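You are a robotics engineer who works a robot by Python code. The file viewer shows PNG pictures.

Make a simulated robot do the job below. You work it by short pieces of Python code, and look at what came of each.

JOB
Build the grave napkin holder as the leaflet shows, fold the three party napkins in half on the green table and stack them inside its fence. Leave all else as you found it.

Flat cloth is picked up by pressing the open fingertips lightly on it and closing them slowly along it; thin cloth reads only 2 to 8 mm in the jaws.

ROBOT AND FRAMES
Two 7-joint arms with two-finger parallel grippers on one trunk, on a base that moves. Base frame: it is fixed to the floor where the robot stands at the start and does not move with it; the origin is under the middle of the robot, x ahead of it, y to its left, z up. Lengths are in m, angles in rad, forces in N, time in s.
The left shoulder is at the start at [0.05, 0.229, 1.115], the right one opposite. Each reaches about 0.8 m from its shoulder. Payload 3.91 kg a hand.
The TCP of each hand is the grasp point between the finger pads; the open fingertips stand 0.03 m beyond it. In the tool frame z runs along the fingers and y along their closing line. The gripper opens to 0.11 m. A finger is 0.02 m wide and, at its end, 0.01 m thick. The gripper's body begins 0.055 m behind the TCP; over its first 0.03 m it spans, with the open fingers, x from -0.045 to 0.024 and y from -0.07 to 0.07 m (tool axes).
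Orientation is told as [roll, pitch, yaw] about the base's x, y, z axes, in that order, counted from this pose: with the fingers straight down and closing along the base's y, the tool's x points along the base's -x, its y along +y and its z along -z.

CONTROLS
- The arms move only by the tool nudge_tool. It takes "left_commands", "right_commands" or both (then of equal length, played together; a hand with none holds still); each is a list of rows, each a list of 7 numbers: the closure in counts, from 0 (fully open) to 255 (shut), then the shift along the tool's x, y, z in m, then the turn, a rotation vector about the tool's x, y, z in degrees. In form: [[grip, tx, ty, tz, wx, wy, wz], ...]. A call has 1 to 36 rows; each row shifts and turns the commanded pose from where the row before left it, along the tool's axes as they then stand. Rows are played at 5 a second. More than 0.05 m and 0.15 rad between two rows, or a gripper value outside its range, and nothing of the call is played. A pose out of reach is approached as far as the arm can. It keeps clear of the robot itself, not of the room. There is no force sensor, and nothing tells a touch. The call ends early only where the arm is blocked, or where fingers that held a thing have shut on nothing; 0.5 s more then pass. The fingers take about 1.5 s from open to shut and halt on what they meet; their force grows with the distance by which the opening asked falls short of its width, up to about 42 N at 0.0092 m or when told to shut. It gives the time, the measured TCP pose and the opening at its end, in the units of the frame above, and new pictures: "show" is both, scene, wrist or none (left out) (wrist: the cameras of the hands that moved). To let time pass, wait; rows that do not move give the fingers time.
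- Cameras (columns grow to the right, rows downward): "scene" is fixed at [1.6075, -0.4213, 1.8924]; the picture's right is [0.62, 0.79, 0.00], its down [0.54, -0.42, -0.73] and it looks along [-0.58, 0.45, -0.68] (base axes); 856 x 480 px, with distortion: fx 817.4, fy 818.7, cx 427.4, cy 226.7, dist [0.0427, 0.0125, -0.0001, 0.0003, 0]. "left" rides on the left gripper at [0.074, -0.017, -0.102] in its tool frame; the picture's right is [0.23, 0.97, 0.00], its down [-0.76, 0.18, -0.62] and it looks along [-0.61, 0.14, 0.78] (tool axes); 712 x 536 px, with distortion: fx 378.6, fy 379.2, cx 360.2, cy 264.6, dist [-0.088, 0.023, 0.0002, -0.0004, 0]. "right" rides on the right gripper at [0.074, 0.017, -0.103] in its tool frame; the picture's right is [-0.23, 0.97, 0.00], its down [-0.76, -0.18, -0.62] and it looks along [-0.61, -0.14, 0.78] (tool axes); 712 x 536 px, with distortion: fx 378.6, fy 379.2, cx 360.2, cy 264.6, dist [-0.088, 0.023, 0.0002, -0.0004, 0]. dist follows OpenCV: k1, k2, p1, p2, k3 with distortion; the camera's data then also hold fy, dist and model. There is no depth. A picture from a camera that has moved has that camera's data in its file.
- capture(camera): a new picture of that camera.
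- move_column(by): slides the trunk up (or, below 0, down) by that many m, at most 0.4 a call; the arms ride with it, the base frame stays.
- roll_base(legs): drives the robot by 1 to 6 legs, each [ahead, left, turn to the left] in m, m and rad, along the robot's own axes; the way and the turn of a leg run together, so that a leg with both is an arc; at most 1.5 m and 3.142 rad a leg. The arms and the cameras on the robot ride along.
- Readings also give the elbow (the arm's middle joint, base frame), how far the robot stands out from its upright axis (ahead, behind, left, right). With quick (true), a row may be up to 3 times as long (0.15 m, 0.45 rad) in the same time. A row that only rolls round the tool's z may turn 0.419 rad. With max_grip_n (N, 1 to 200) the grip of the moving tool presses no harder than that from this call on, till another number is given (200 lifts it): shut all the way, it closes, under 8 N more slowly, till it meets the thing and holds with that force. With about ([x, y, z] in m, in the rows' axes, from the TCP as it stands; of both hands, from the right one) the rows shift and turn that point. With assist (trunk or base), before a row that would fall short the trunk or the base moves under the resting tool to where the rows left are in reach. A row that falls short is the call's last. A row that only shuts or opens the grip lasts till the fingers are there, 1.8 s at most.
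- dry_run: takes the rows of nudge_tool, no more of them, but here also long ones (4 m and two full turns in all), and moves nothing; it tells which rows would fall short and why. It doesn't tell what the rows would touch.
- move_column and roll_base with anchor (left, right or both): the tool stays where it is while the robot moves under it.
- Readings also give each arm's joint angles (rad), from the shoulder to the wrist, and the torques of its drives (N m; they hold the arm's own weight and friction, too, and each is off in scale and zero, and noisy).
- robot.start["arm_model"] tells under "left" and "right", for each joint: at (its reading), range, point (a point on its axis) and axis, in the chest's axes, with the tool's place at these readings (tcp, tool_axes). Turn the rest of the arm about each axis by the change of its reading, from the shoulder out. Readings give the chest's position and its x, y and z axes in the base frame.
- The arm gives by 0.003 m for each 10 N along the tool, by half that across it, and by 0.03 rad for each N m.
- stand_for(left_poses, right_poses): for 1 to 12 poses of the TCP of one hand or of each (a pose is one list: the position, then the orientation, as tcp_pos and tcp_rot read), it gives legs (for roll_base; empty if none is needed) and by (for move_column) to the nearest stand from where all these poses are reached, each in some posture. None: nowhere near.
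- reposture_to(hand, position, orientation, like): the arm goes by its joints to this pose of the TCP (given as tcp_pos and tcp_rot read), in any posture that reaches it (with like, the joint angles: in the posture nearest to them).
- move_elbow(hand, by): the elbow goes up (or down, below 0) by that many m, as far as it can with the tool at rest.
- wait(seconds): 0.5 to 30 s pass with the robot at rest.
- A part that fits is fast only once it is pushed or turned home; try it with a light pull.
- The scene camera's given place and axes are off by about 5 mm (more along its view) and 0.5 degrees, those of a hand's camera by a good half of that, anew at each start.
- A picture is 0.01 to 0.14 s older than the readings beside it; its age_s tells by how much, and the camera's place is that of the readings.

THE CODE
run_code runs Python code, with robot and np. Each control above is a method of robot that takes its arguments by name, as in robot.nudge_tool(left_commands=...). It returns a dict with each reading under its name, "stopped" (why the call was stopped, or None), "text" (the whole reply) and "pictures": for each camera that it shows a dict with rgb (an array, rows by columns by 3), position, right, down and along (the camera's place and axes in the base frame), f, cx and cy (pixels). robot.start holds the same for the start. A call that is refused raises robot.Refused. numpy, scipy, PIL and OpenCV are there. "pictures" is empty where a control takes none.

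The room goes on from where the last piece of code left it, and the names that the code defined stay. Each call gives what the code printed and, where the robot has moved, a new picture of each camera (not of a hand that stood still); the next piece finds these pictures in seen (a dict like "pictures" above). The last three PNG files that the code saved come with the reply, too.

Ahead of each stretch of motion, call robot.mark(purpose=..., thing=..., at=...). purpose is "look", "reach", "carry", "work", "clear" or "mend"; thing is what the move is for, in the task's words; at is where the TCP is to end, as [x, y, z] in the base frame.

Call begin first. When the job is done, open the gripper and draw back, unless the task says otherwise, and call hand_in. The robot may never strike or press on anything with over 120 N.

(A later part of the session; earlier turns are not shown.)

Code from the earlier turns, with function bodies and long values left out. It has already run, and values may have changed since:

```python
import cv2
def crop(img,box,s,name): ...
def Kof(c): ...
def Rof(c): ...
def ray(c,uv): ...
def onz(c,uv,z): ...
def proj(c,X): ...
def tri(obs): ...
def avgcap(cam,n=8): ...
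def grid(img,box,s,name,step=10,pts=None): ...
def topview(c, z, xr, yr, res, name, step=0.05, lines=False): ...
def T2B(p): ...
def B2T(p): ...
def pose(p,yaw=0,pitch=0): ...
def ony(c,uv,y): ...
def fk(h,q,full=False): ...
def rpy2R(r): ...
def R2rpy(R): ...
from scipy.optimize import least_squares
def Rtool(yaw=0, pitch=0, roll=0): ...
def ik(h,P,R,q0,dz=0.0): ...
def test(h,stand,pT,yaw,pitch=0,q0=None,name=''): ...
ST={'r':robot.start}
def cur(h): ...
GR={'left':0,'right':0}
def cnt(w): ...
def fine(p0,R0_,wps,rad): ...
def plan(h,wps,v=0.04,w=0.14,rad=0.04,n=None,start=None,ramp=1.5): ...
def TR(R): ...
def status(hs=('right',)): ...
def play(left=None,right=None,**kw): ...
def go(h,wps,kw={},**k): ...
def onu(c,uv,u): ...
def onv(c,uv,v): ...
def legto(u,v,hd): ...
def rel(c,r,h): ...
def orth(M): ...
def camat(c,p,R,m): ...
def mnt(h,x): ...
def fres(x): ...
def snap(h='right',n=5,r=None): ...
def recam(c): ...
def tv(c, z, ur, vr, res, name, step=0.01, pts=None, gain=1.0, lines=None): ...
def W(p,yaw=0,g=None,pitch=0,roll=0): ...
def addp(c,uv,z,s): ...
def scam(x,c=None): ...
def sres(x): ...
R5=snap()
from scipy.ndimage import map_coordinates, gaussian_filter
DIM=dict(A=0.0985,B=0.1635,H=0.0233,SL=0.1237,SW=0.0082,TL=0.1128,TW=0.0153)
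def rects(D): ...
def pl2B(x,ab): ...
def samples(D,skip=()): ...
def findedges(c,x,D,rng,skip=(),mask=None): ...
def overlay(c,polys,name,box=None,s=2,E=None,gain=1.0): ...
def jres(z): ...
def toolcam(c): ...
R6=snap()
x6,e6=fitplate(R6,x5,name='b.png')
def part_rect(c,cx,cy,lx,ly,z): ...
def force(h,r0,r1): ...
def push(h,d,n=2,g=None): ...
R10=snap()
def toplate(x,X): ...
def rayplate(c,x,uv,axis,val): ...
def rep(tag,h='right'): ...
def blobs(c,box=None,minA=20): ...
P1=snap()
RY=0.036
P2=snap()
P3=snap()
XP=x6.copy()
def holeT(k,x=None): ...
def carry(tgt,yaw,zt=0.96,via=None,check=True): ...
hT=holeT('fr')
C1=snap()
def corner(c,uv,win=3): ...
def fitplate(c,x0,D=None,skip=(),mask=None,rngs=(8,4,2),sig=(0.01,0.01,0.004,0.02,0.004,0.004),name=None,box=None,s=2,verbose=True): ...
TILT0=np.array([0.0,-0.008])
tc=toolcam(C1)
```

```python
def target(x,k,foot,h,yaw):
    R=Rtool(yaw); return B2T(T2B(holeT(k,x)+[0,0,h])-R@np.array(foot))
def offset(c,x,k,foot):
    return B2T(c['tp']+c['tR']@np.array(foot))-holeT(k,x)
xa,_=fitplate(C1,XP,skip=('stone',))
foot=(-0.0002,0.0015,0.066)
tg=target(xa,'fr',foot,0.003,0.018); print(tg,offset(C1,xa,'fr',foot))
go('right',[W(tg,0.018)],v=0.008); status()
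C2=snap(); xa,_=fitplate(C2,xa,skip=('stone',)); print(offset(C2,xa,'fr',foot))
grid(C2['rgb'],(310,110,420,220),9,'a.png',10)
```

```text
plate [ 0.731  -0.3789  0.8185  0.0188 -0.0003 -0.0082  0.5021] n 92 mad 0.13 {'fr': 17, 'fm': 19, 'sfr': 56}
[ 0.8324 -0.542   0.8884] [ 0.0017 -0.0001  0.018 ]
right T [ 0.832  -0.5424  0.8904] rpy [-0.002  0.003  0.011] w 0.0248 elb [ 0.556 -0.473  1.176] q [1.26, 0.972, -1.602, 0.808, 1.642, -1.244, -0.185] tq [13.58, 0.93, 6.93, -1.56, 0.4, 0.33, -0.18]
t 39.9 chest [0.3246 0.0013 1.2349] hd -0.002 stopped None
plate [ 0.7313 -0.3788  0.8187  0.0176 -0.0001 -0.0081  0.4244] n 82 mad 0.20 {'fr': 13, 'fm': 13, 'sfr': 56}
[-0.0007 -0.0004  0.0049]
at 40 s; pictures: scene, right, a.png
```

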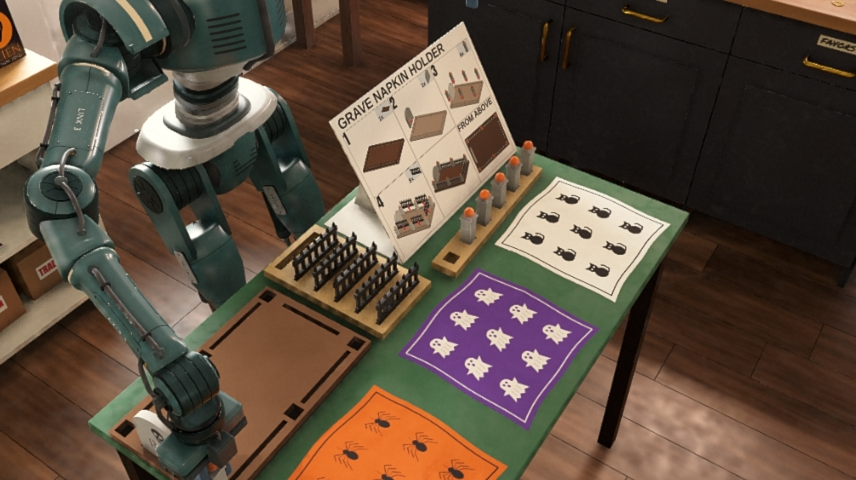

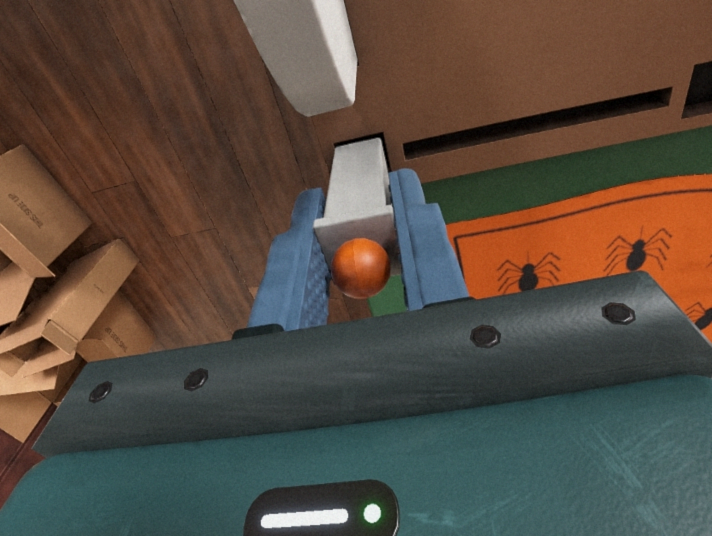

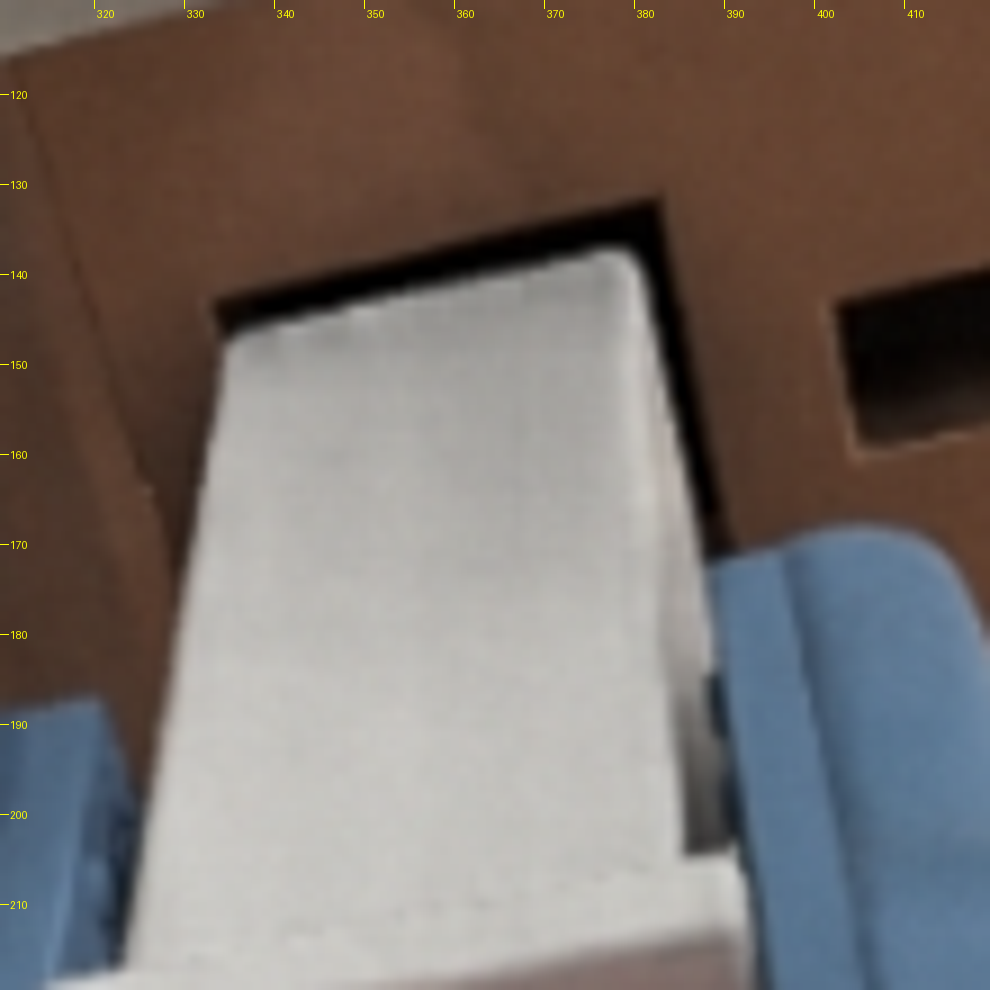

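```python
def relrows(h,ds,g=None):
    R=cur(h)[1]; return [[GR[h] if g is None else g]+list(map(float,R.T@T2B(d)))+[0,0,0] for d in ds]
r_free={'right_joint torques':[16.48,2.74,7.07,-1.34,0.26,-0.29,-0.15]}
robot.mark(purpose='work',thing='post 1',at=list(T2B([0.831,-0.542,0.877])))
play(right=relrows('right',[(-0.0012,0.0003,0.002),(0,0,0),(0,0,-0.003),(0,0,-0.004),(0,0,-0.004),(0,0,-0.003)])); rep('in'); status()
C3=snap(); xa,_=fitplate(C3,xa,skip=('stone',)); print(offset(C3,xa,'fr',(-0.002,0.0012,0.071)))
grid(C3['rgb'],(310,110,420,220),9,'a.png',10)
```

```text
in [ 0.8311 -0.541   0.8776] [-0.002  0.002  0.013] F [  6.3  -3.1 -10.4] 0.0248 41.3 None
right T [ 0.8311 -0.541   0.8776] rpy [-0.002  0.002  0.013] w 0.0248 elb [ 0.558 -0.47   1.17 ] q [1.23, 0.958, -1.595, 0.789, 1.648, -1.22, -0.194] tq [13.55, 1.66, 6.95, -1.76, 0.41, 0.21, -0.25]
t 41.3 chest [0.325  0.0011 1.2348] hd -0.002 stopped None
plate [ 0.7311 -0.3783  0.8187  0.0175 -0.0004 -0.008   0.4511] n 66 mad 0.19 {'fr': 6, 'fm': 6, 'sfr': 54}
[ 0.0005  0.     -0.0129]
at 41 s; pictures: scene, right, a.png
```

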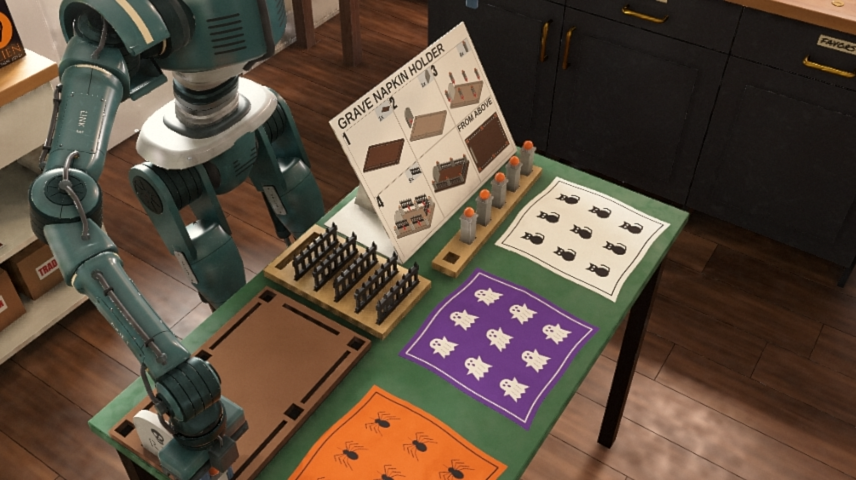

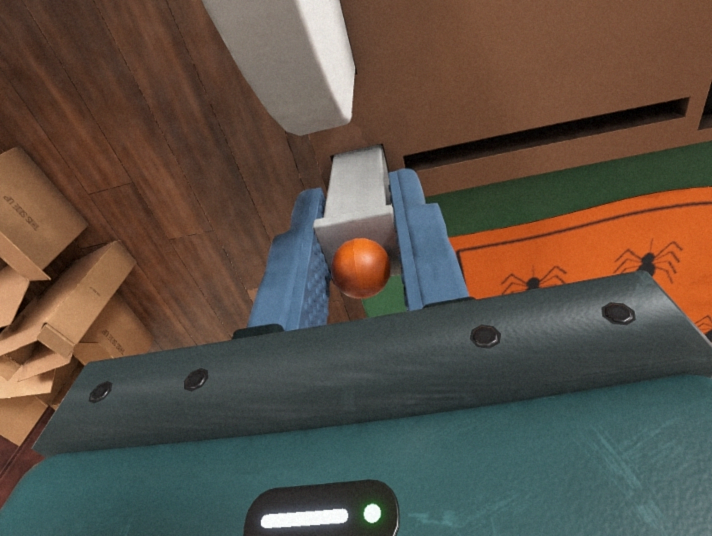

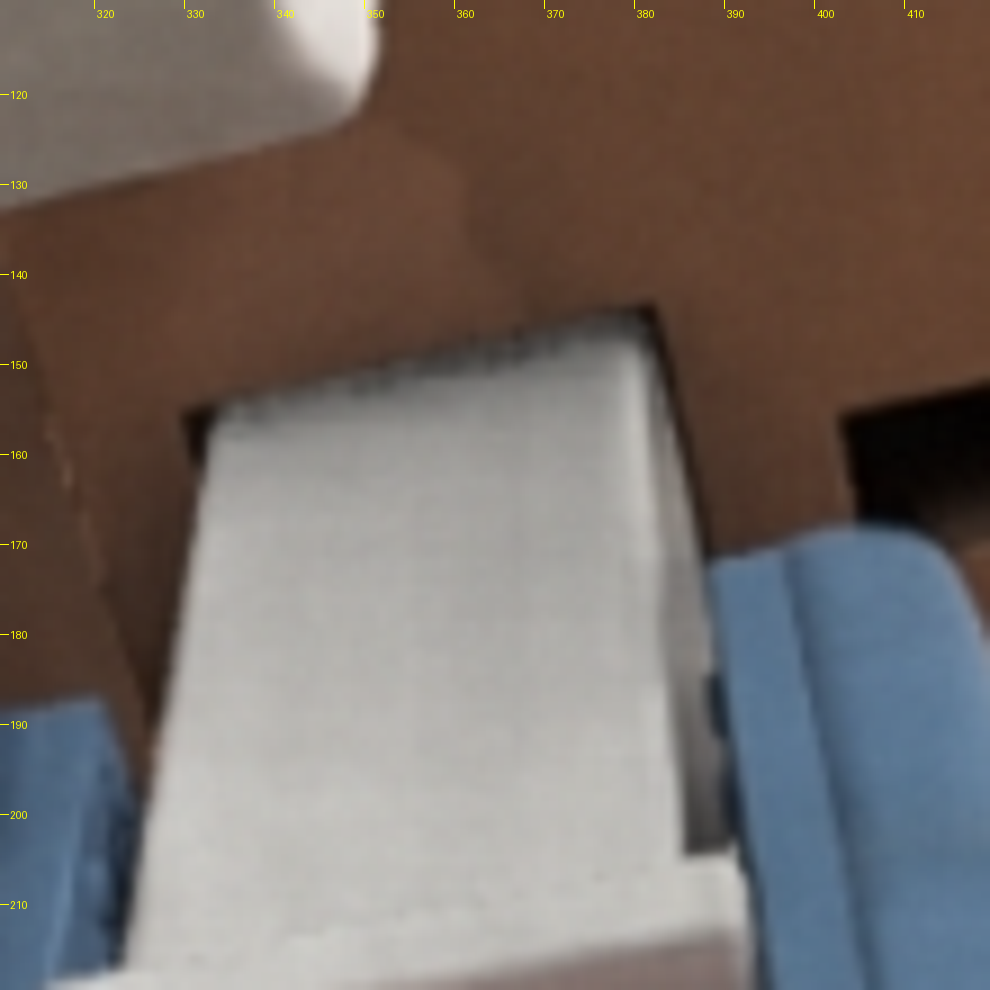

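```python
zc=0.8764
for d,n in ((0.008,2),(0.011,2)):
    push('right',d,n=n); zc-=d; rep('%.4f'%zc)
C4=snap(); x,_=fitplate(C4,xa,skip=('stone',)); print(offset(C4,x,'fr',(-0.002,0.0012,0.071)))
d=-(0.8805-zc); push('right',d,n=4); zc-=d; rep('%.4f'%zc)
C5=snap(); x,_=fitplate(C5,xa,skip=('stone',)); print(offset(C5,x,'fr',(-0.002,0.0012,0.071)))
grid(C4['rgb'],(300,110,430,310),5,'a.png',10)
grid(C5['rgb'],(300,110,430,310),5,'b.png',10)
```

```text
0.8684 [ 0.8309 -0.5409  0.8775] [-0.005 -0.004  0.011] F [  6.5  -3.8 -27.7] 0.0248 42.1 None
0.8574 [ 0.8306 -0.5408  0.8772] [-0.006 -0.009  0.009] F [ 11.1  -5.8 -47.9] 0.0248 42.8 None
plate [ 0.7314 -0.3782  0.8189  0.0158 -0.0002 -0.008   0.4236] n 62 mad 0.22 {'fr': 3, 'fm': 5, 'sfr': 54}
[ 0.0008  0.0002 -0.0135]
0.8805 [ 0.831  -0.5411  0.8807] [-0.002  0.002  0.011] F [ 4.  -1.7 -5.1] 0.0248 43.9 None
plate [ 0.7313 -0.3786  0.8189  0.0169  0.     -0.0081  0.4558] n 65 mad 0.16 {'fr': 1, 'fm': 9, 'sfr': 55}
[ 0.0003  0.0004 -0.01  ]
at 44 s; pictures: scene, right, a.png, b.png
```

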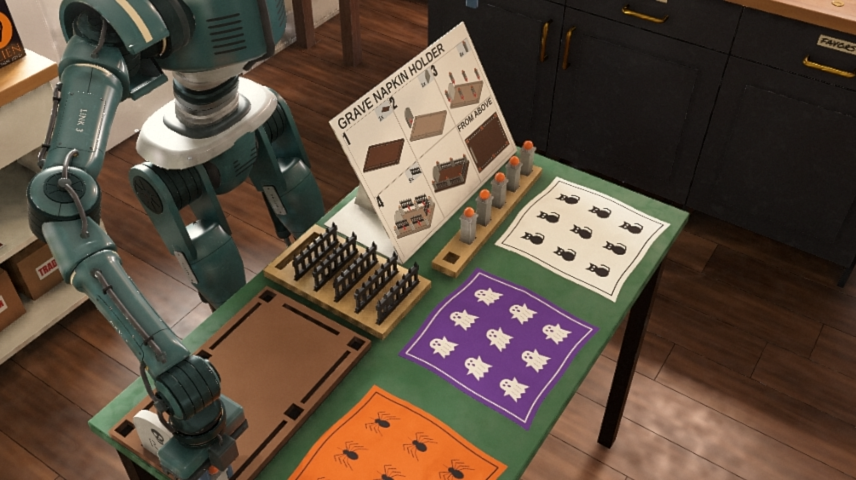

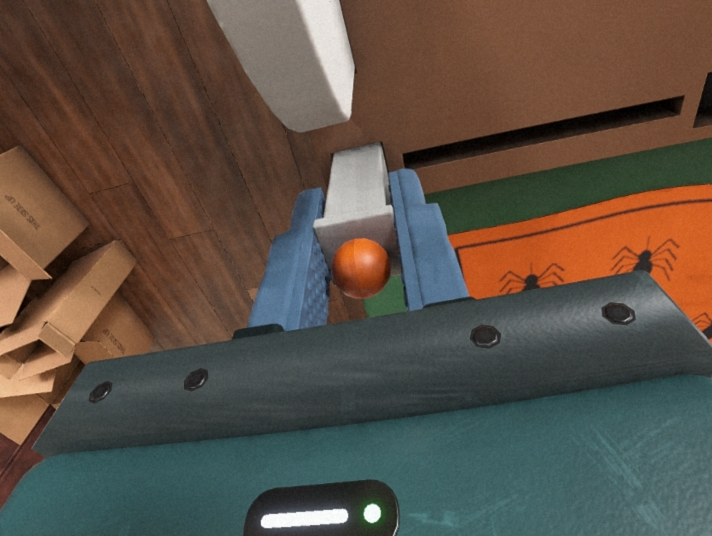

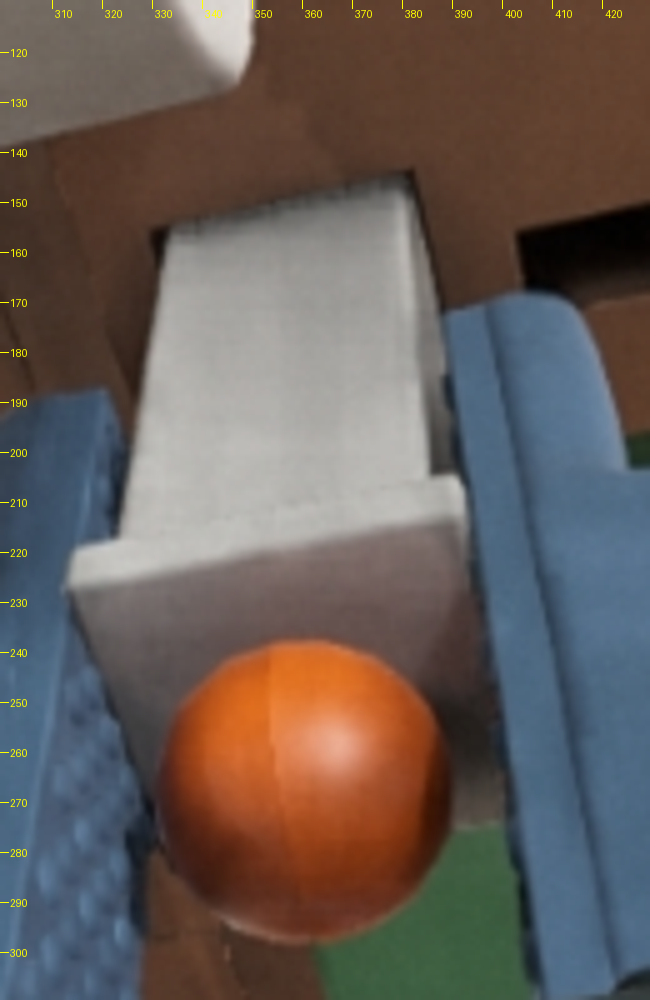

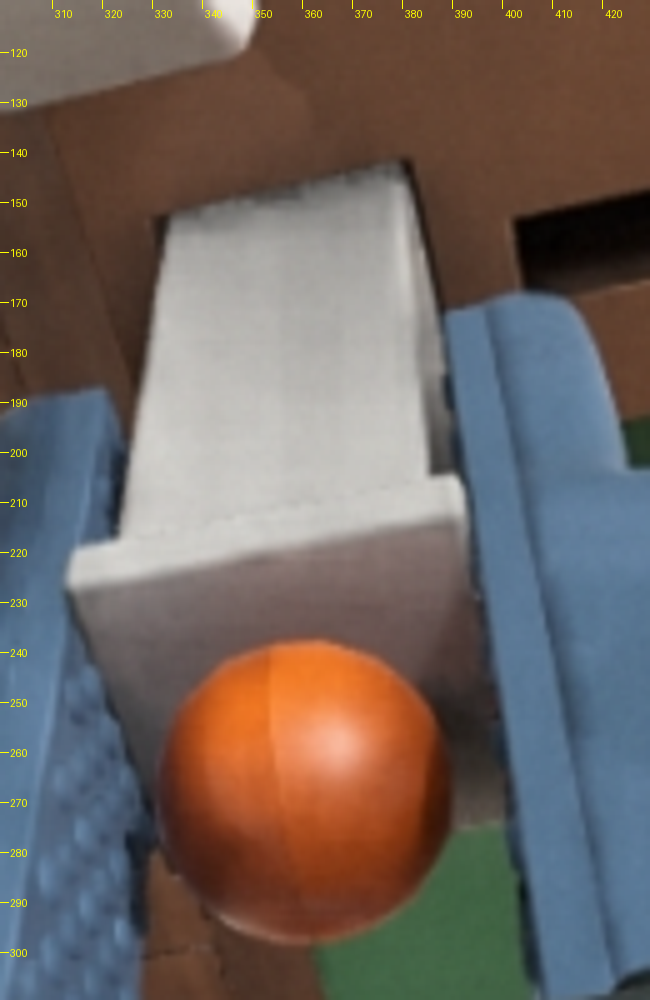

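```python
def edge1(c,uv,n,rng=7,ch=2,sign=-1):
    img=gaussian_filter(c['rgb'][...,ch].astype(float),0.6); ss=np.arange(-rng,rng+.01,0.25)
    pp=uv+ss[:,None]*n; v=map_coordinates(img,[pp[:,1],pp[:,0]],order=1,mode='nearest'); g=sign*np.gradient(v)*4
    j=int(np.argmax(g[1:-1]))+1
    return uv+(ss[j]+0.125*(g[j-1]-g[j+1])/(g[j-1]-2*g[j]+g[j+1]-1e-9))*n,g[j]
def postfoot(c,zf=0.071,name=None):
    tc=toolcam(c); hw=0.0111
    def model(p):
        cx,cy=p; L=[]
        for t in np.linspace(-.008,.008,7): L.append(((cx+hw,cy+t,zf),(0,1,0),(1,0,0)))
        for t in np.linspace(.003,.015,5): L.append(((cx+hw,cy-hw,zf-t),(0,0,1),(0,-1,0)))
        for t in np.linspace(.003,.013,5): L.append(((cx+hw-t,cy+hw,zf),(1,0,0),(0,1,0)))
        return [np.array(a,float) for a in zip(*L)]
    p=np.array([-0.001,0.0008])
    for rng in (8,3):
        X,T,N=model(p); uv=proj(tc,X); t=proj(tc,X+0.001*T)-uv; n=np.c_[-t[:,1],t[:,0]]; n/=np.linalg.norm(n,axis=1)[:,None]; n*=np.sign((n*(proj(tc,X+0.001*N)-uv)).sum(1))[:,None]
        E=np.array([edge1(c,uv[i],n[i],rng)[0] for i in range(len(X))])
        s=least_squares(lambda p:((proj(tc,model(p)[0])-E)*n).sum(1),p,loss='soft_l1',f_scale=0.4,x_scale=[1e-3,1e-3]); p=s.x
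    b=[bb for bb in blobs(c,(330,230,390,300),500)]
    print('foot',p,'res',np.round(s.fun,1),'ball',b)
    return np.r_[p,zf]
print(postfoot(C1),postfoot(C2))
push('right',0.005,n=2); rep('seat')
def release(thing,w,up):
    p=B2T(cur('right')[0]); robot.mark(purpose='clear',thing=thing,at=list(T2B([p[0],p[1],p[2]+up])))
    play(right=[[cnt(w),0,0,-0.0015,0,0,0]])
release('post 1',0.044,0.08)
Q1=snap(n=3)
robot.mark(purpose='reach',thing='post 2',at=list(T2B([0.841,0.0998,0.877])))
carry((0.841,0.0998,0.935),RY,zt=0.965)
P1=snap()
tv(P1,0.8195,(0.76,0.92),(0.02,0.26),0.0002,'b.png',gain=1.3);
grid(Q1['rgb'],(270,70,450,330),3,'a.png',10)
```

```text
foot [-0.0022  0.0011] res [-0.1  0.1 -0.5 -0.3 -0.1  0.2  0.1  0.3  0.6  0.1  0.3 -0.1  0.2  0.2  0.2  0.2  0.1] ball [((np.float64(360.8), np.float64(266.0)), 2091, (np.int32(55), np.int32(58)))]
foot [-0.0022  0.0011] res [-0.2 -0.  -0.4 -0.4 -0.1  0.4  0.2  0.3  0.6  0.1  0.3 -0.2  0.2  0.2  0.2  0.1  0.1] ball [((np.float64(360.5), np.float64(266.3)), 2075, (np.int32(54), np.int32(58)))]
[-0.0022  0.0011  0.071 ] [-0.0022  0.0011  0.071 ]
seat [ 0.8311 -0.5412  0.8775] [-0.002  0.002  0.011] F [ 3.1 -1.  -8.2] 0.0248 44.5 None
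21 every row is in reach
right T [0.8393 0.0994 0.9365] rpy [ 0.    -0.002  0.036] w 0.0439 elb [ 0.668 -0.143  1.177] q [1.382, -0.215, -1.656, 0.794, 1.468, -1.408, 0.986] tq [19.19, -2.29, 7.81, -0.13, 0.33, -0.27, -0.2]
t 50.6 chest [0.3252 0.0014 1.2344] hd -0.002 stopped None
at 51 s; pictures: scene, right, b.png, a.png
```

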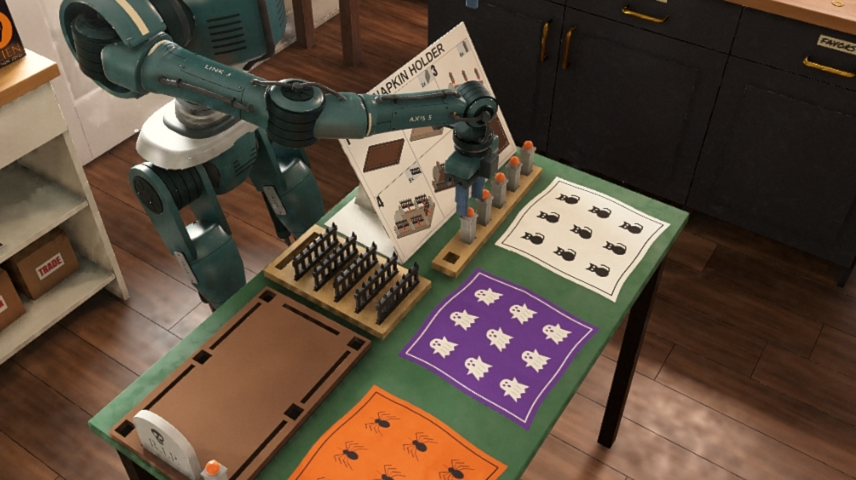

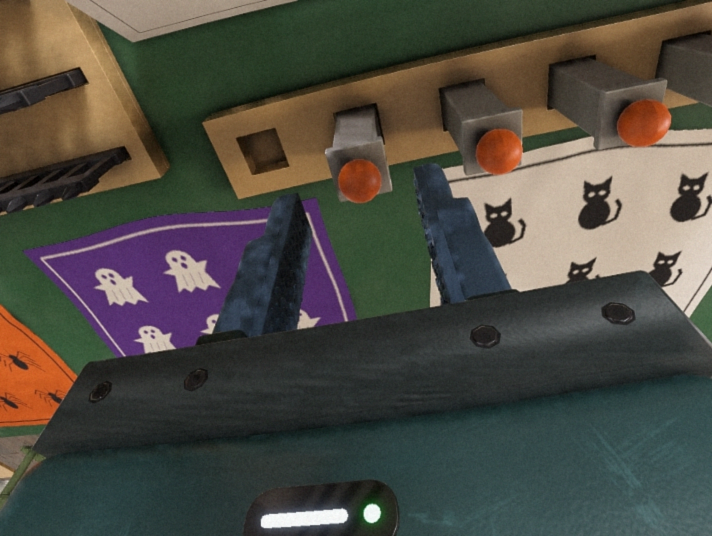

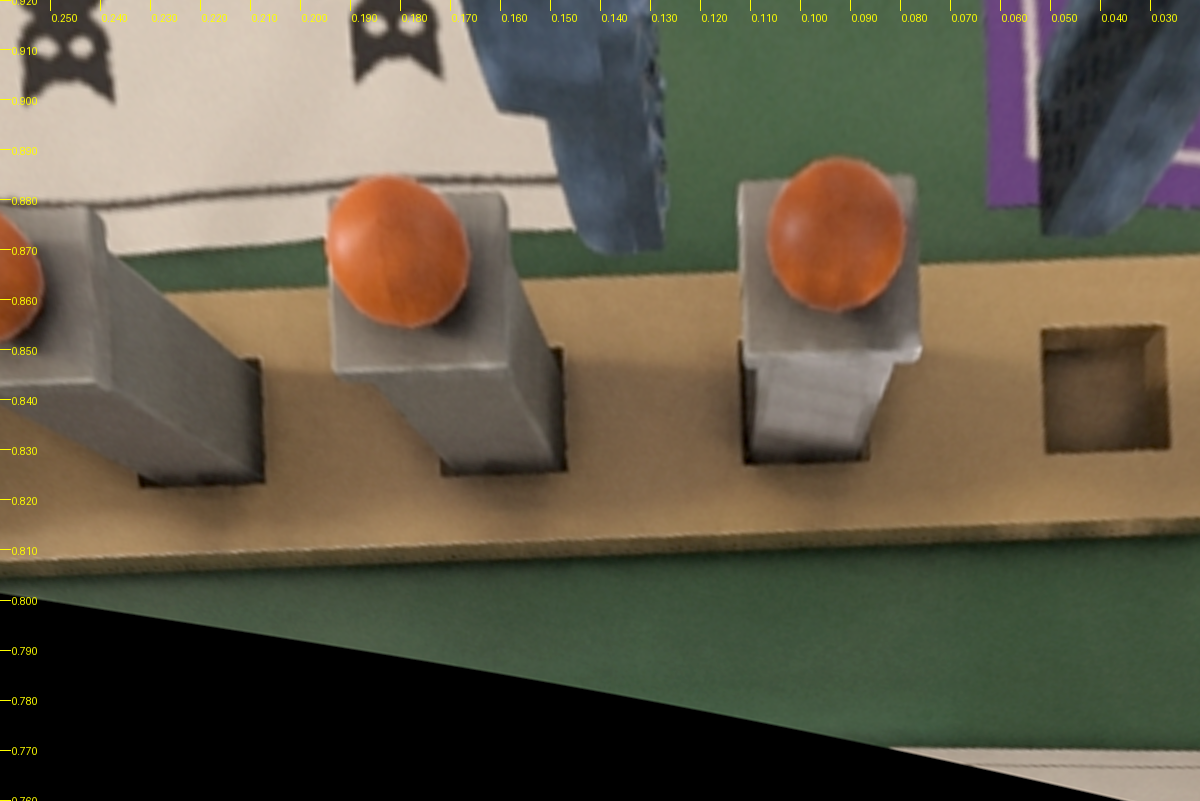

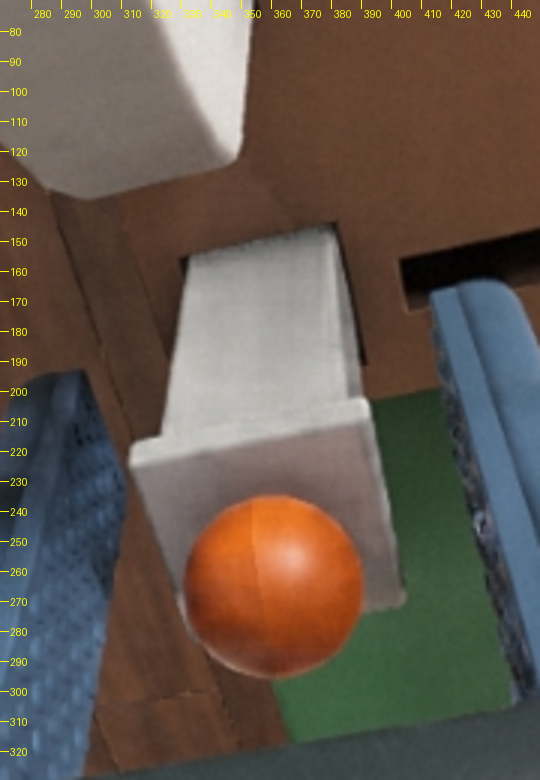

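```python
def grab_post(p,z=0.877):
    go('right',[W((p[0],p[1],z+0.035),RY),W((p[0],p[1],z),RY)],v=0.02,rad=0.01)
    play(right=[[255,0,0,0,0,0,0]]); status(); assert 0.023<ST['r']['right_width']<0.027
    return snap(n=3)
G2=grab_post((0.8408,0.0992))
XP=np.array([0.7325,-0.3795,0.819,0.0175,0,-0.008])
hT=holeT('nr'); print(hT)
robot.mark(purpose='carry',thing='post 2',at=list(T2B([hT[0],hT[1],0.877])))
carry((hT[0]-0.001,hT[1]-0.001,0.899),0.018,via=[(0.815,-0.1)])
C1=snap()
xa,_=fitplate(C1,XP,skip=('stone','fr'),name='b.png')
foot=postfoot(C1); print(offset(C1,xa,'nr',foot))
grid(C1['rgb'],(300,100,430,310),5,'a.png',10)
```

```text
right T [0.8407 0.0985 0.8769] rpy [ 0.    -0.002  0.036] w 0.0248 elb [ 0.653 -0.123  1.144] q [1.265, -0.279, -1.681, 0.625, 1.412, -1.319, 0.902] tq [18.46, -4.3, 5.95, -0.02, 0.44, -0.18, -0.15]
t 52.6 chest [0.3252 0.0014 1.2344] hd -0.002 stopped None
[ 0.6369 -0.5447  0.8182]
23 every row is in reach
right T [ 0.6376 -0.5468  0.8982] rpy [0.001 0.006 0.022] w 0.0248 elb [ 0.374 -0.538  1.231] q [1.251, 1.632, -1.747, 1.67, 1.541, -1.082, 0.023] tq [6.09, 2.66, 9.32, -0.89, 0.41, -0.31, -0.2]
t 57.6 chest [0.3252 0.0013 1.2347] hd -0.002 stopped None
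plate [ 0.7343 -0.3798  0.8187  0.0207  0.0004 -0.009   0.3922] n 89 mad 0.20 {'nr': 14, 'nm': 18, 'snr': 56, 'sfl': 1}
foot [-0.0005  0.0014] res [-0.4 -0.2  0.1  0.3  0.  -0.2  0.1  0.7 -0.   0.4 -0.3  0.1  0.3  0.1  0.1  0.   0. ] ball [((np.float64(358.6), np.float64(266.2)), 1575, (np.int32(55), np.int32(51)))]
[-0.0015  0.      0.0094]
at 58 s; pictures: scene, right, b.png, a.png
```

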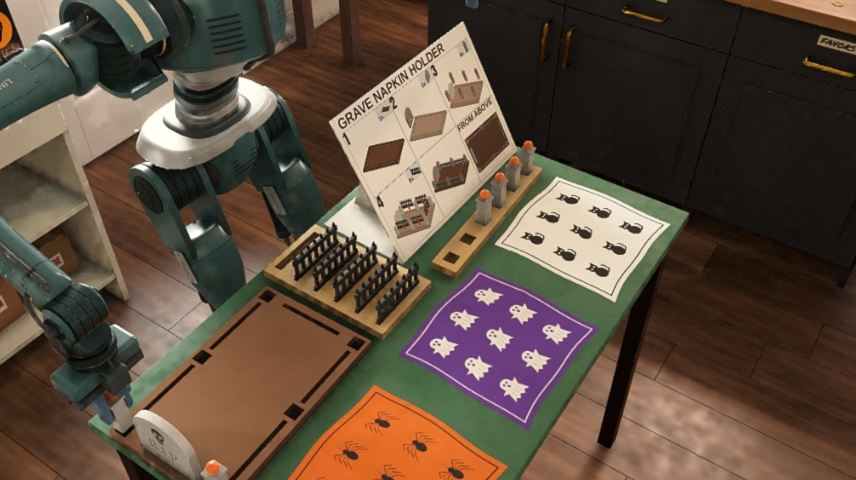

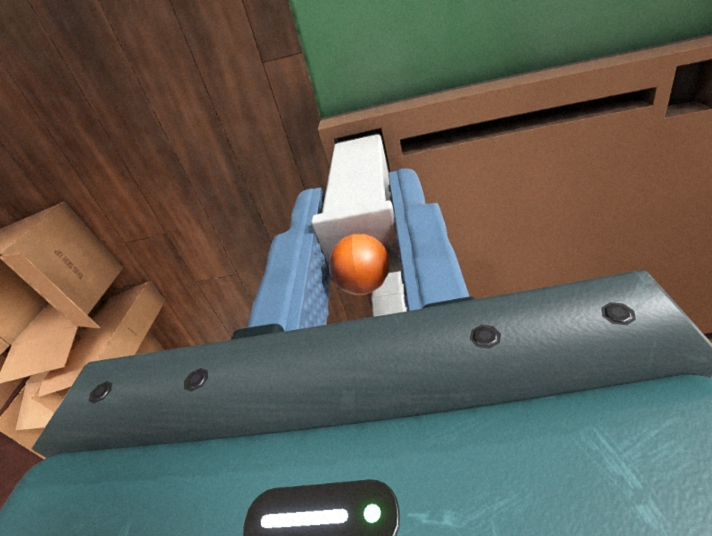

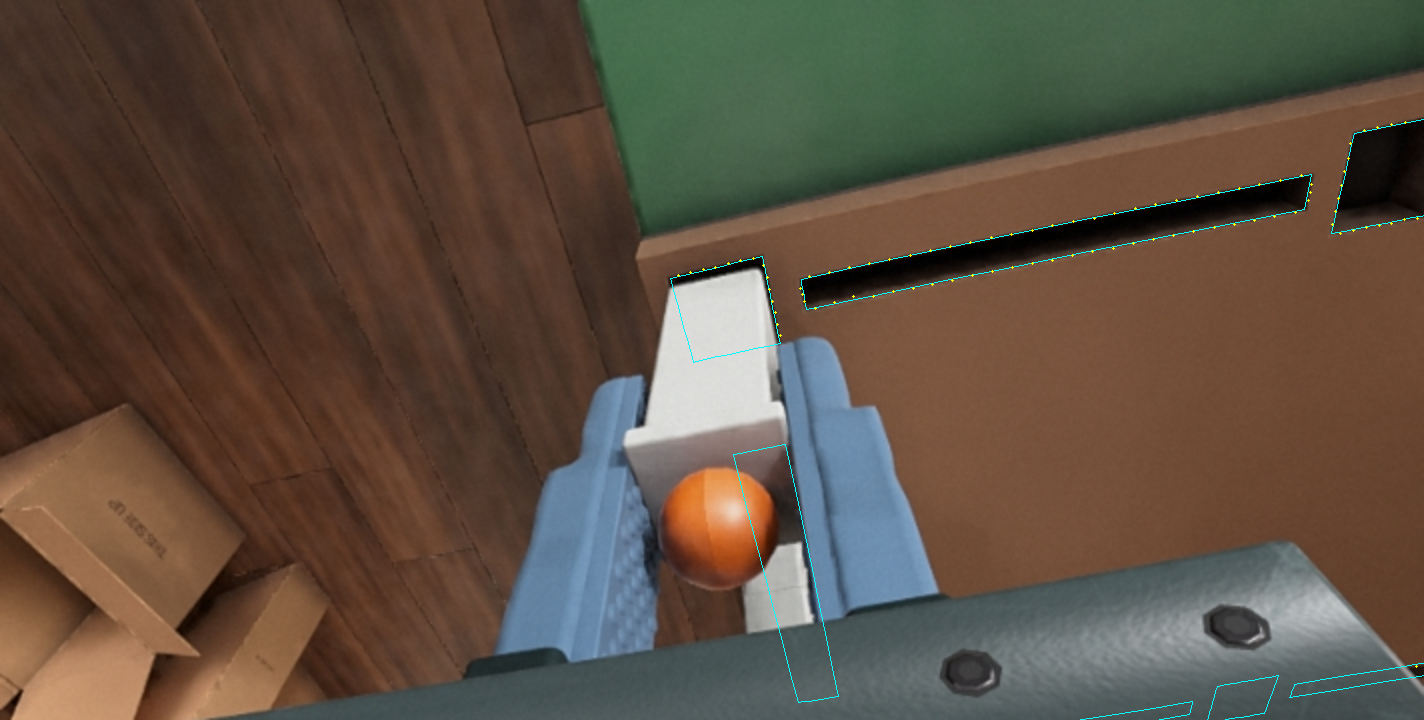

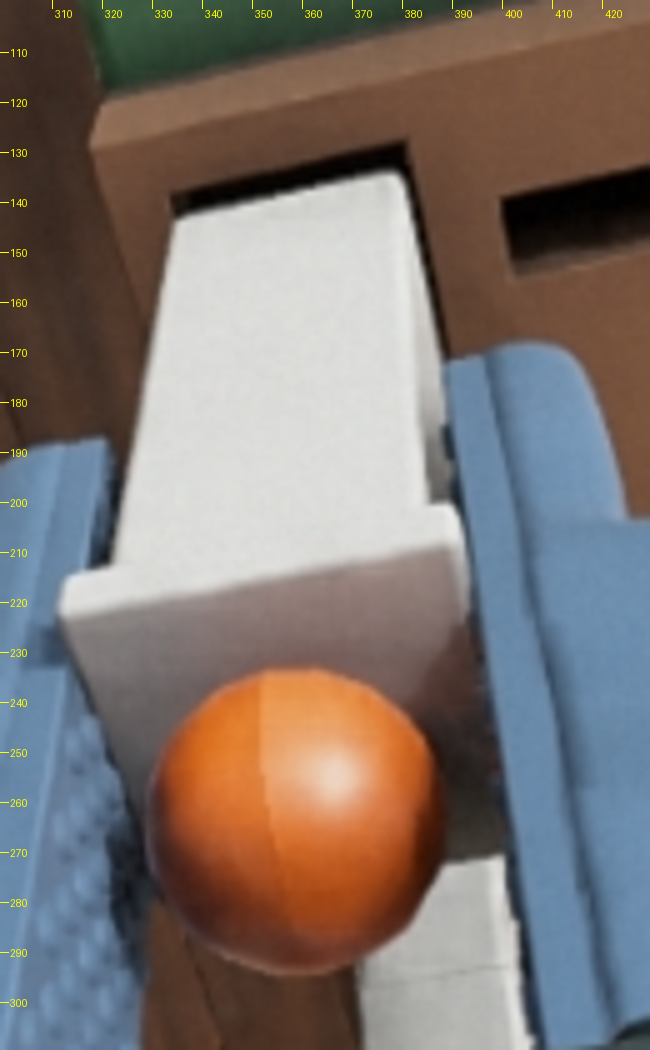

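```python
def insert(c,x,k,foot,thing,dyaw=0.0,extra=0.004,bias=(0,0)):
    global r_free
    r_free=ST['r']; off=offset(c,x,k,foot); p0=B2T(c['tp'])
    d=np.array([-off[0]+bias[0],-off[1]+bias[1],0]); h=off[2]
    robot.mark(purpose='work',thing=thing,at=list(T2B(p0+d-[0,0,h+0.0135])))
    tot=0.003+0.0135+extra
    ds=[d*0.7-[0,0,(h-0.003)*0.5],d*0.3-[0,0,(h-0.003)*0.5]]+[np.array([0,0,-tot*f]) for f in (0.15,0.2,0.25,0.25,0.15)]
    rows=relrows('right',ds); rows[0][6]=float(-np.degrees(dyaw))
    play(right=rows); rep('in')
    dep=p0[2]-h-B2T(cur('right')[0])[2]; print('depth %.4f'%dep); return dep
dep=insert(C1,xa,'nr',foot,'post 2')
C2=snap(); x,_=fitplate(C2,xa,skip=('stone','fr')); print(offset(C2,x,'nr',foot))
grid(C2['rgb'],(300,100,430,310),4,'a.png',10)
```

```text
in [ 0.639  -0.5456  0.8766] [-0.002  0.004  0.02 ] F [  2.2  -0.6 -15.7] 0.0248 59.3 None
depth 0.0122
plate [ 0.7344 -0.38    0.8193  0.0179 -0.0005 -0.0081  0.4177] n 68 mad 0.23 {'nr': 5, 'nm': 8, 'snr': 55}
[ 0.0004  0.0009 -0.013 ]
at 59 s; pictures: scene, right, a.png
```

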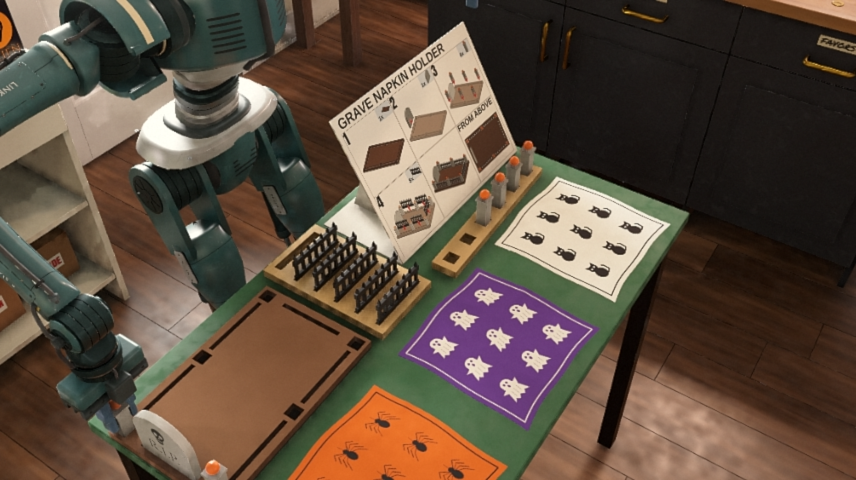

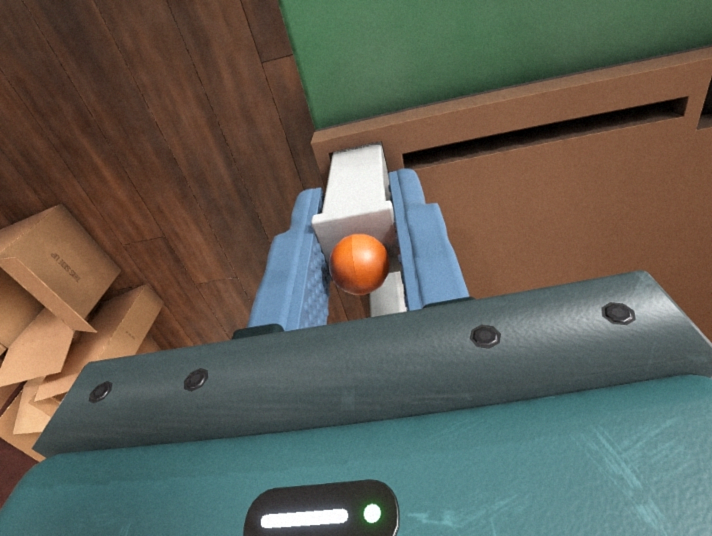

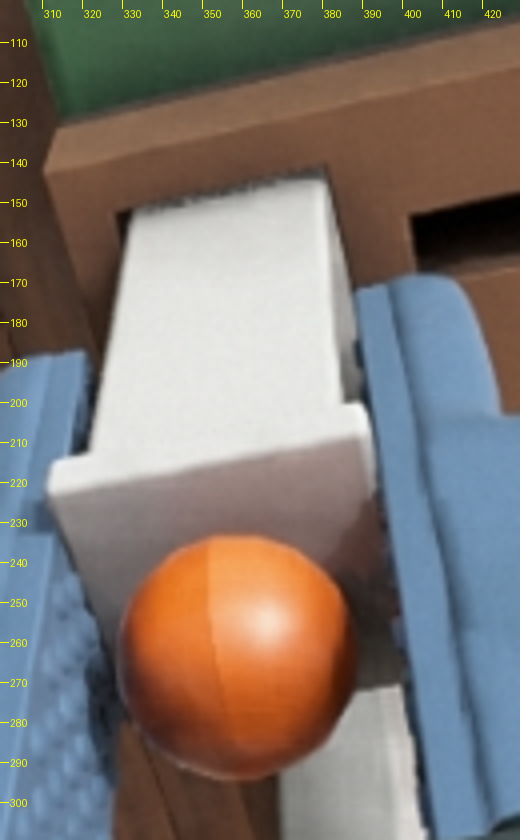

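```python
def release(thing,w,up,back=0.004):
    p=B2T(cur('right')[0]); robot.mark(purpose='clear',thing=thing,at=list(T2B([p[0],p[1],p[2]+up])))
    play(right=[[cnt(w),0,0,-back,0,0,0]])
release('post 2',0.044,0.08)
robot.mark(purpose='reach',thing='post 3',at=list(T2B([0.8387,0.1592,0.877])))
p=B2T(cur('right')[0])
wps=[W((p[0],p[1],0.975),0.02),W((0.68,-0.40,0.975),0.025),W((0.8387-0.04,0.1592-0.21,0.955),RY)]
rows=plan('right',wps,rad=0.035,ramp=2.5); print(len(rows),robot.dry_run(right_commands=rows)['text'])
play(right=rows); status()
ST['r']=robot.roll_base(legs=[legto(0.365,0.21,0)]); status(('left','right'))
P1=snap()
tv(P1,0.8195,(0.76,0.92),(0.08,0.36),0.0002,'b.png',gain=1.3);
```

```text
18 every row is in reach
right T [ 0.7974 -0.051   0.9574] rpy [ 0.007 -0.002  0.037] w 0.0439 elb [ 0.666 -0.321  1.176] q [1.374, 0.367, -1.578, 1.541, 1.391, -1.482, 1.145] tq [16.97, -1.06, 10.24, -0.18, 0.2, -0.17, -0.22]
t 64.1 chest [0.3252 0.001  1.234 ] hd -0.002 stopped None
left T [0.7273 0.5324 1.1874] rpy [-0.003  0.009  0.004] w 0.1099 elb [0.458 0.666 1.369] q [-0.26, 2.026, 0.461, 1.922, 2.047, -1.574, 0.518] tq [9.18, 10.16, 6.87, -2.58, -0.04, -0.2, 0.06]
right T [0.8272 0.1105 0.9575] rpy [ 0.006 -0.002  0.039] w 0.0439 elb [ 0.695 -0.16   1.176] q [1.374, 0.367, -1.578, 1.539, 1.389, -1.484, 1.143] tq [17.72, -1.6, 9.88, -0.25, 0.39, -0.18, -0.22]
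t 70.3 chest [0.3544 0.1619 1.2339] hd 0.001 stopped stopped in leg 1: the robot was blocked (the scanner: something stands in the base's way); the commanded pose is now the measured one
at 70 s; pictures: scene, right, left, b.png
```

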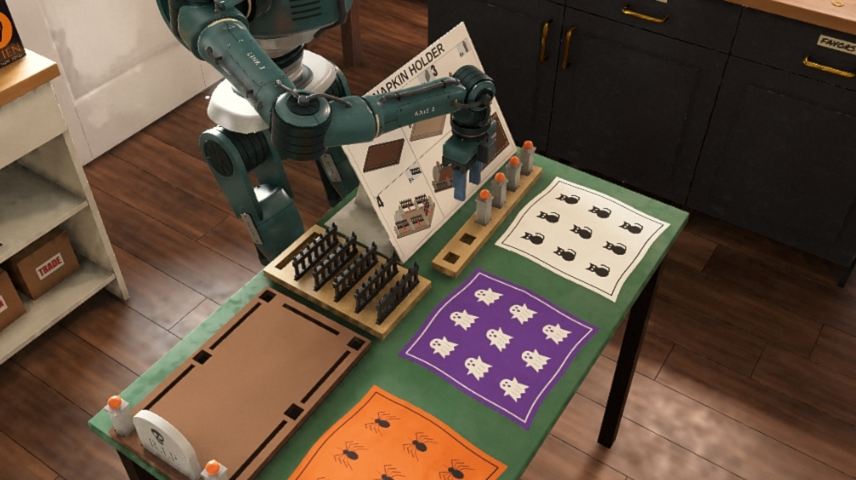

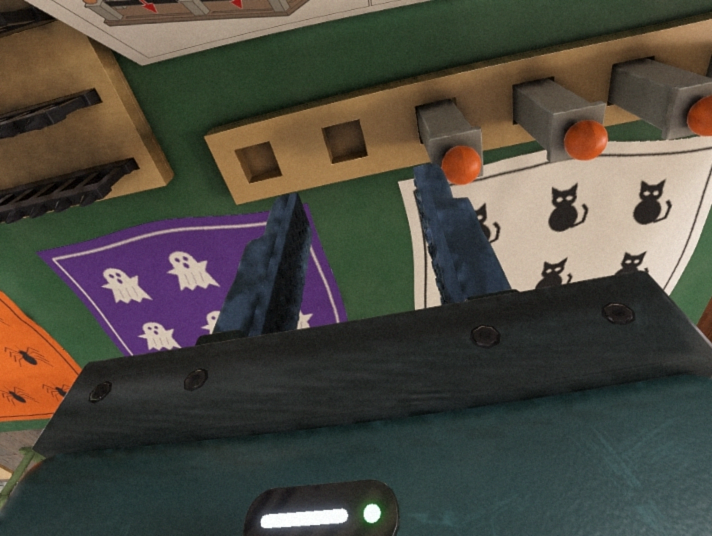

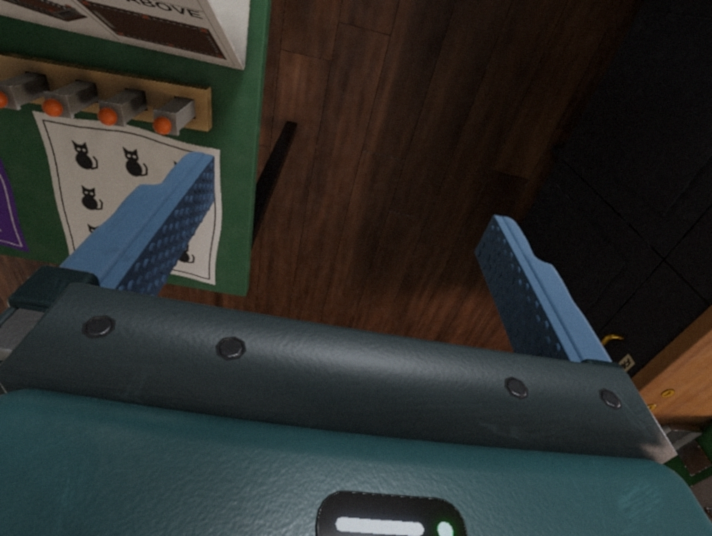

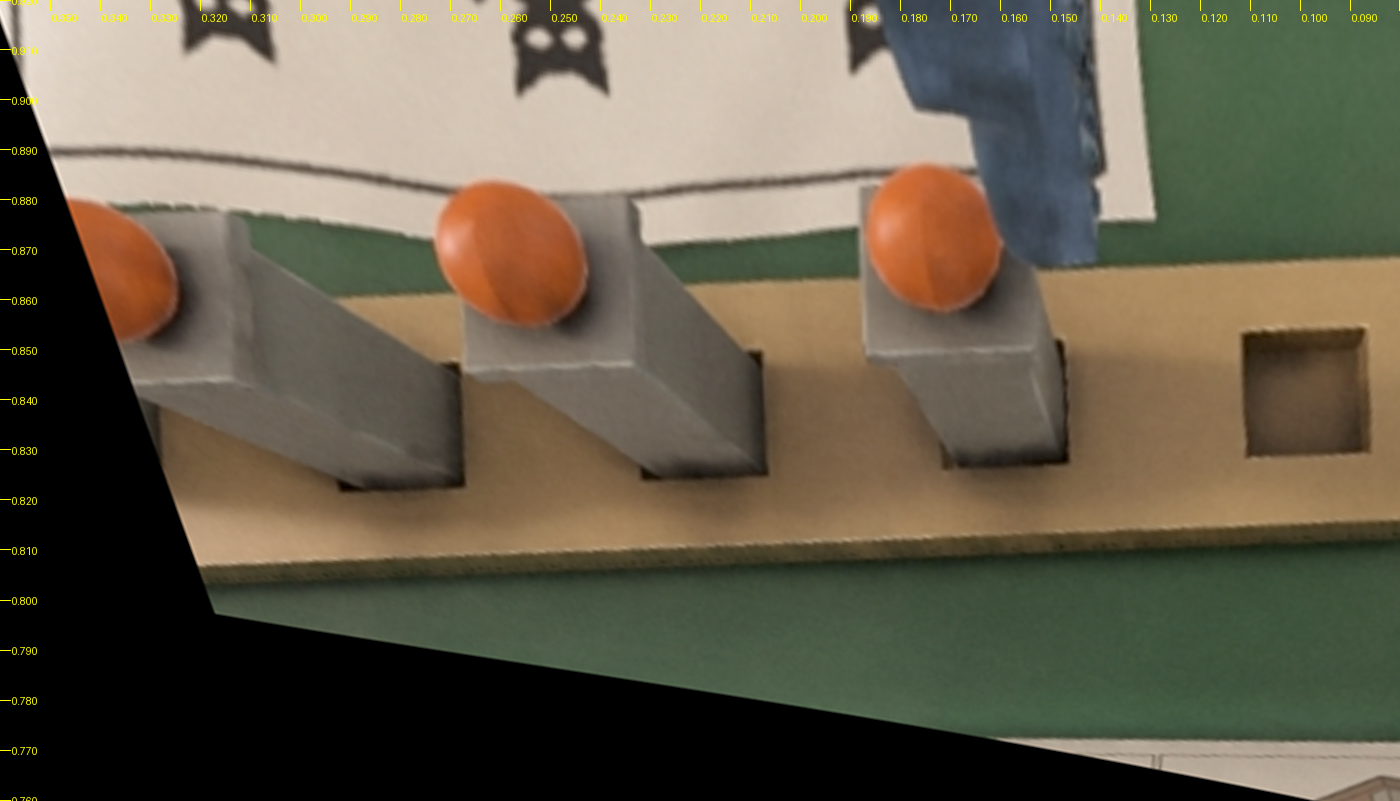

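```python
POST={3:(0.8400,0.1590),4:(0.8378,0.2193),5:(0.8356,0.2797),6:(0.8334,0.340)}
p=POST[3]
go('right',[W((p[0],p[1],0.94),RY),W((p[0],p[1],0.877),RY)],v=0.025,rad=0.015,ramp=2)
G=snap(n=3); print(blobs(G,(300,200,420,330),500))
play(right=[[255,0,0,0,0,0,0]]); status(); assert 0.023<ST['r']['right_width']<0.027
def to_hole(k,thing,skip,via=None):
    global C1,xa,foot
    hT=holeT(k)
    robot.mark(purpose='carry',thing=thing,at=list(T2B([hT[0],hT[1],0.877])))
    carry((hT[0],hT[1]-0.001,0.900),0.018,via=via)
    C1=snap()
    xa,_=fitplate(C1,XP,skip=skip,name='b.png')
    foot=postfoot(C1); print('offset',offset(C1,xa,k,foot))
    grid(C1['rgb'],(300,100,430,310),4,'a.png',10)
to_hole('fm','post 3',('stone','fr','nr'))
```

```text
[((np.float64(351.6), np.float64(251.1)), 911, (np.int32(42), np.int32(38)))]
right T [0.8397 0.1588 0.8766] rpy [-0.003 -0.001  0.039] w 0.0248 elb [ 0.698 -0.097  1.136] q [1.253, 0.161, -1.648, 1.251, 1.306, -1.358, 1.094] tq [17.72, -2.16, 8.73, 0.0, 0.43, -0.16, -0.18]
t 72.9 chest [0.3544 0.1619 1.2336] hd 0.001 stopped None
19 every row is in reach
right T [ 0.8298 -0.3787  0.899 ] rpy [0.    0.004 0.014] w 0.0248 elb [ 0.548 -0.338  1.183] q [1.236, 1.126, -1.555, 1.056, 1.587, -1.253, -0.087] tq [14.25, 2.9, 8.43, -1.25, 0.22, -0.35, -0.14]
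t 77.2 chest [0.3545 0.1619 1.2333] hd 0.001 stopped None
plate [ 0.7313 -0.3824  0.8183  0.0177  0.001  -0.0082  0.1773] n 141 mad 0.28 {'fm': 10, 'fl': 19, 'sfr': 56, 'sfl': 56}
foot [-0.0005  0.0006] res [ 0.1 -0.2 -0.1  0.1  0.2 -0.3 -0.2  0.3  0.7  0.   0.5  0.   0.2  0.2  0.2  0.2  0.2] ball [((np.float64(361.2), np.float64(284.9)), 3908, (np.int32(77), np.int32(86)))]
offset [0.0002 0.0026 0.0088]
at 77 s; pictures: scene, right, b.png, a.png
```

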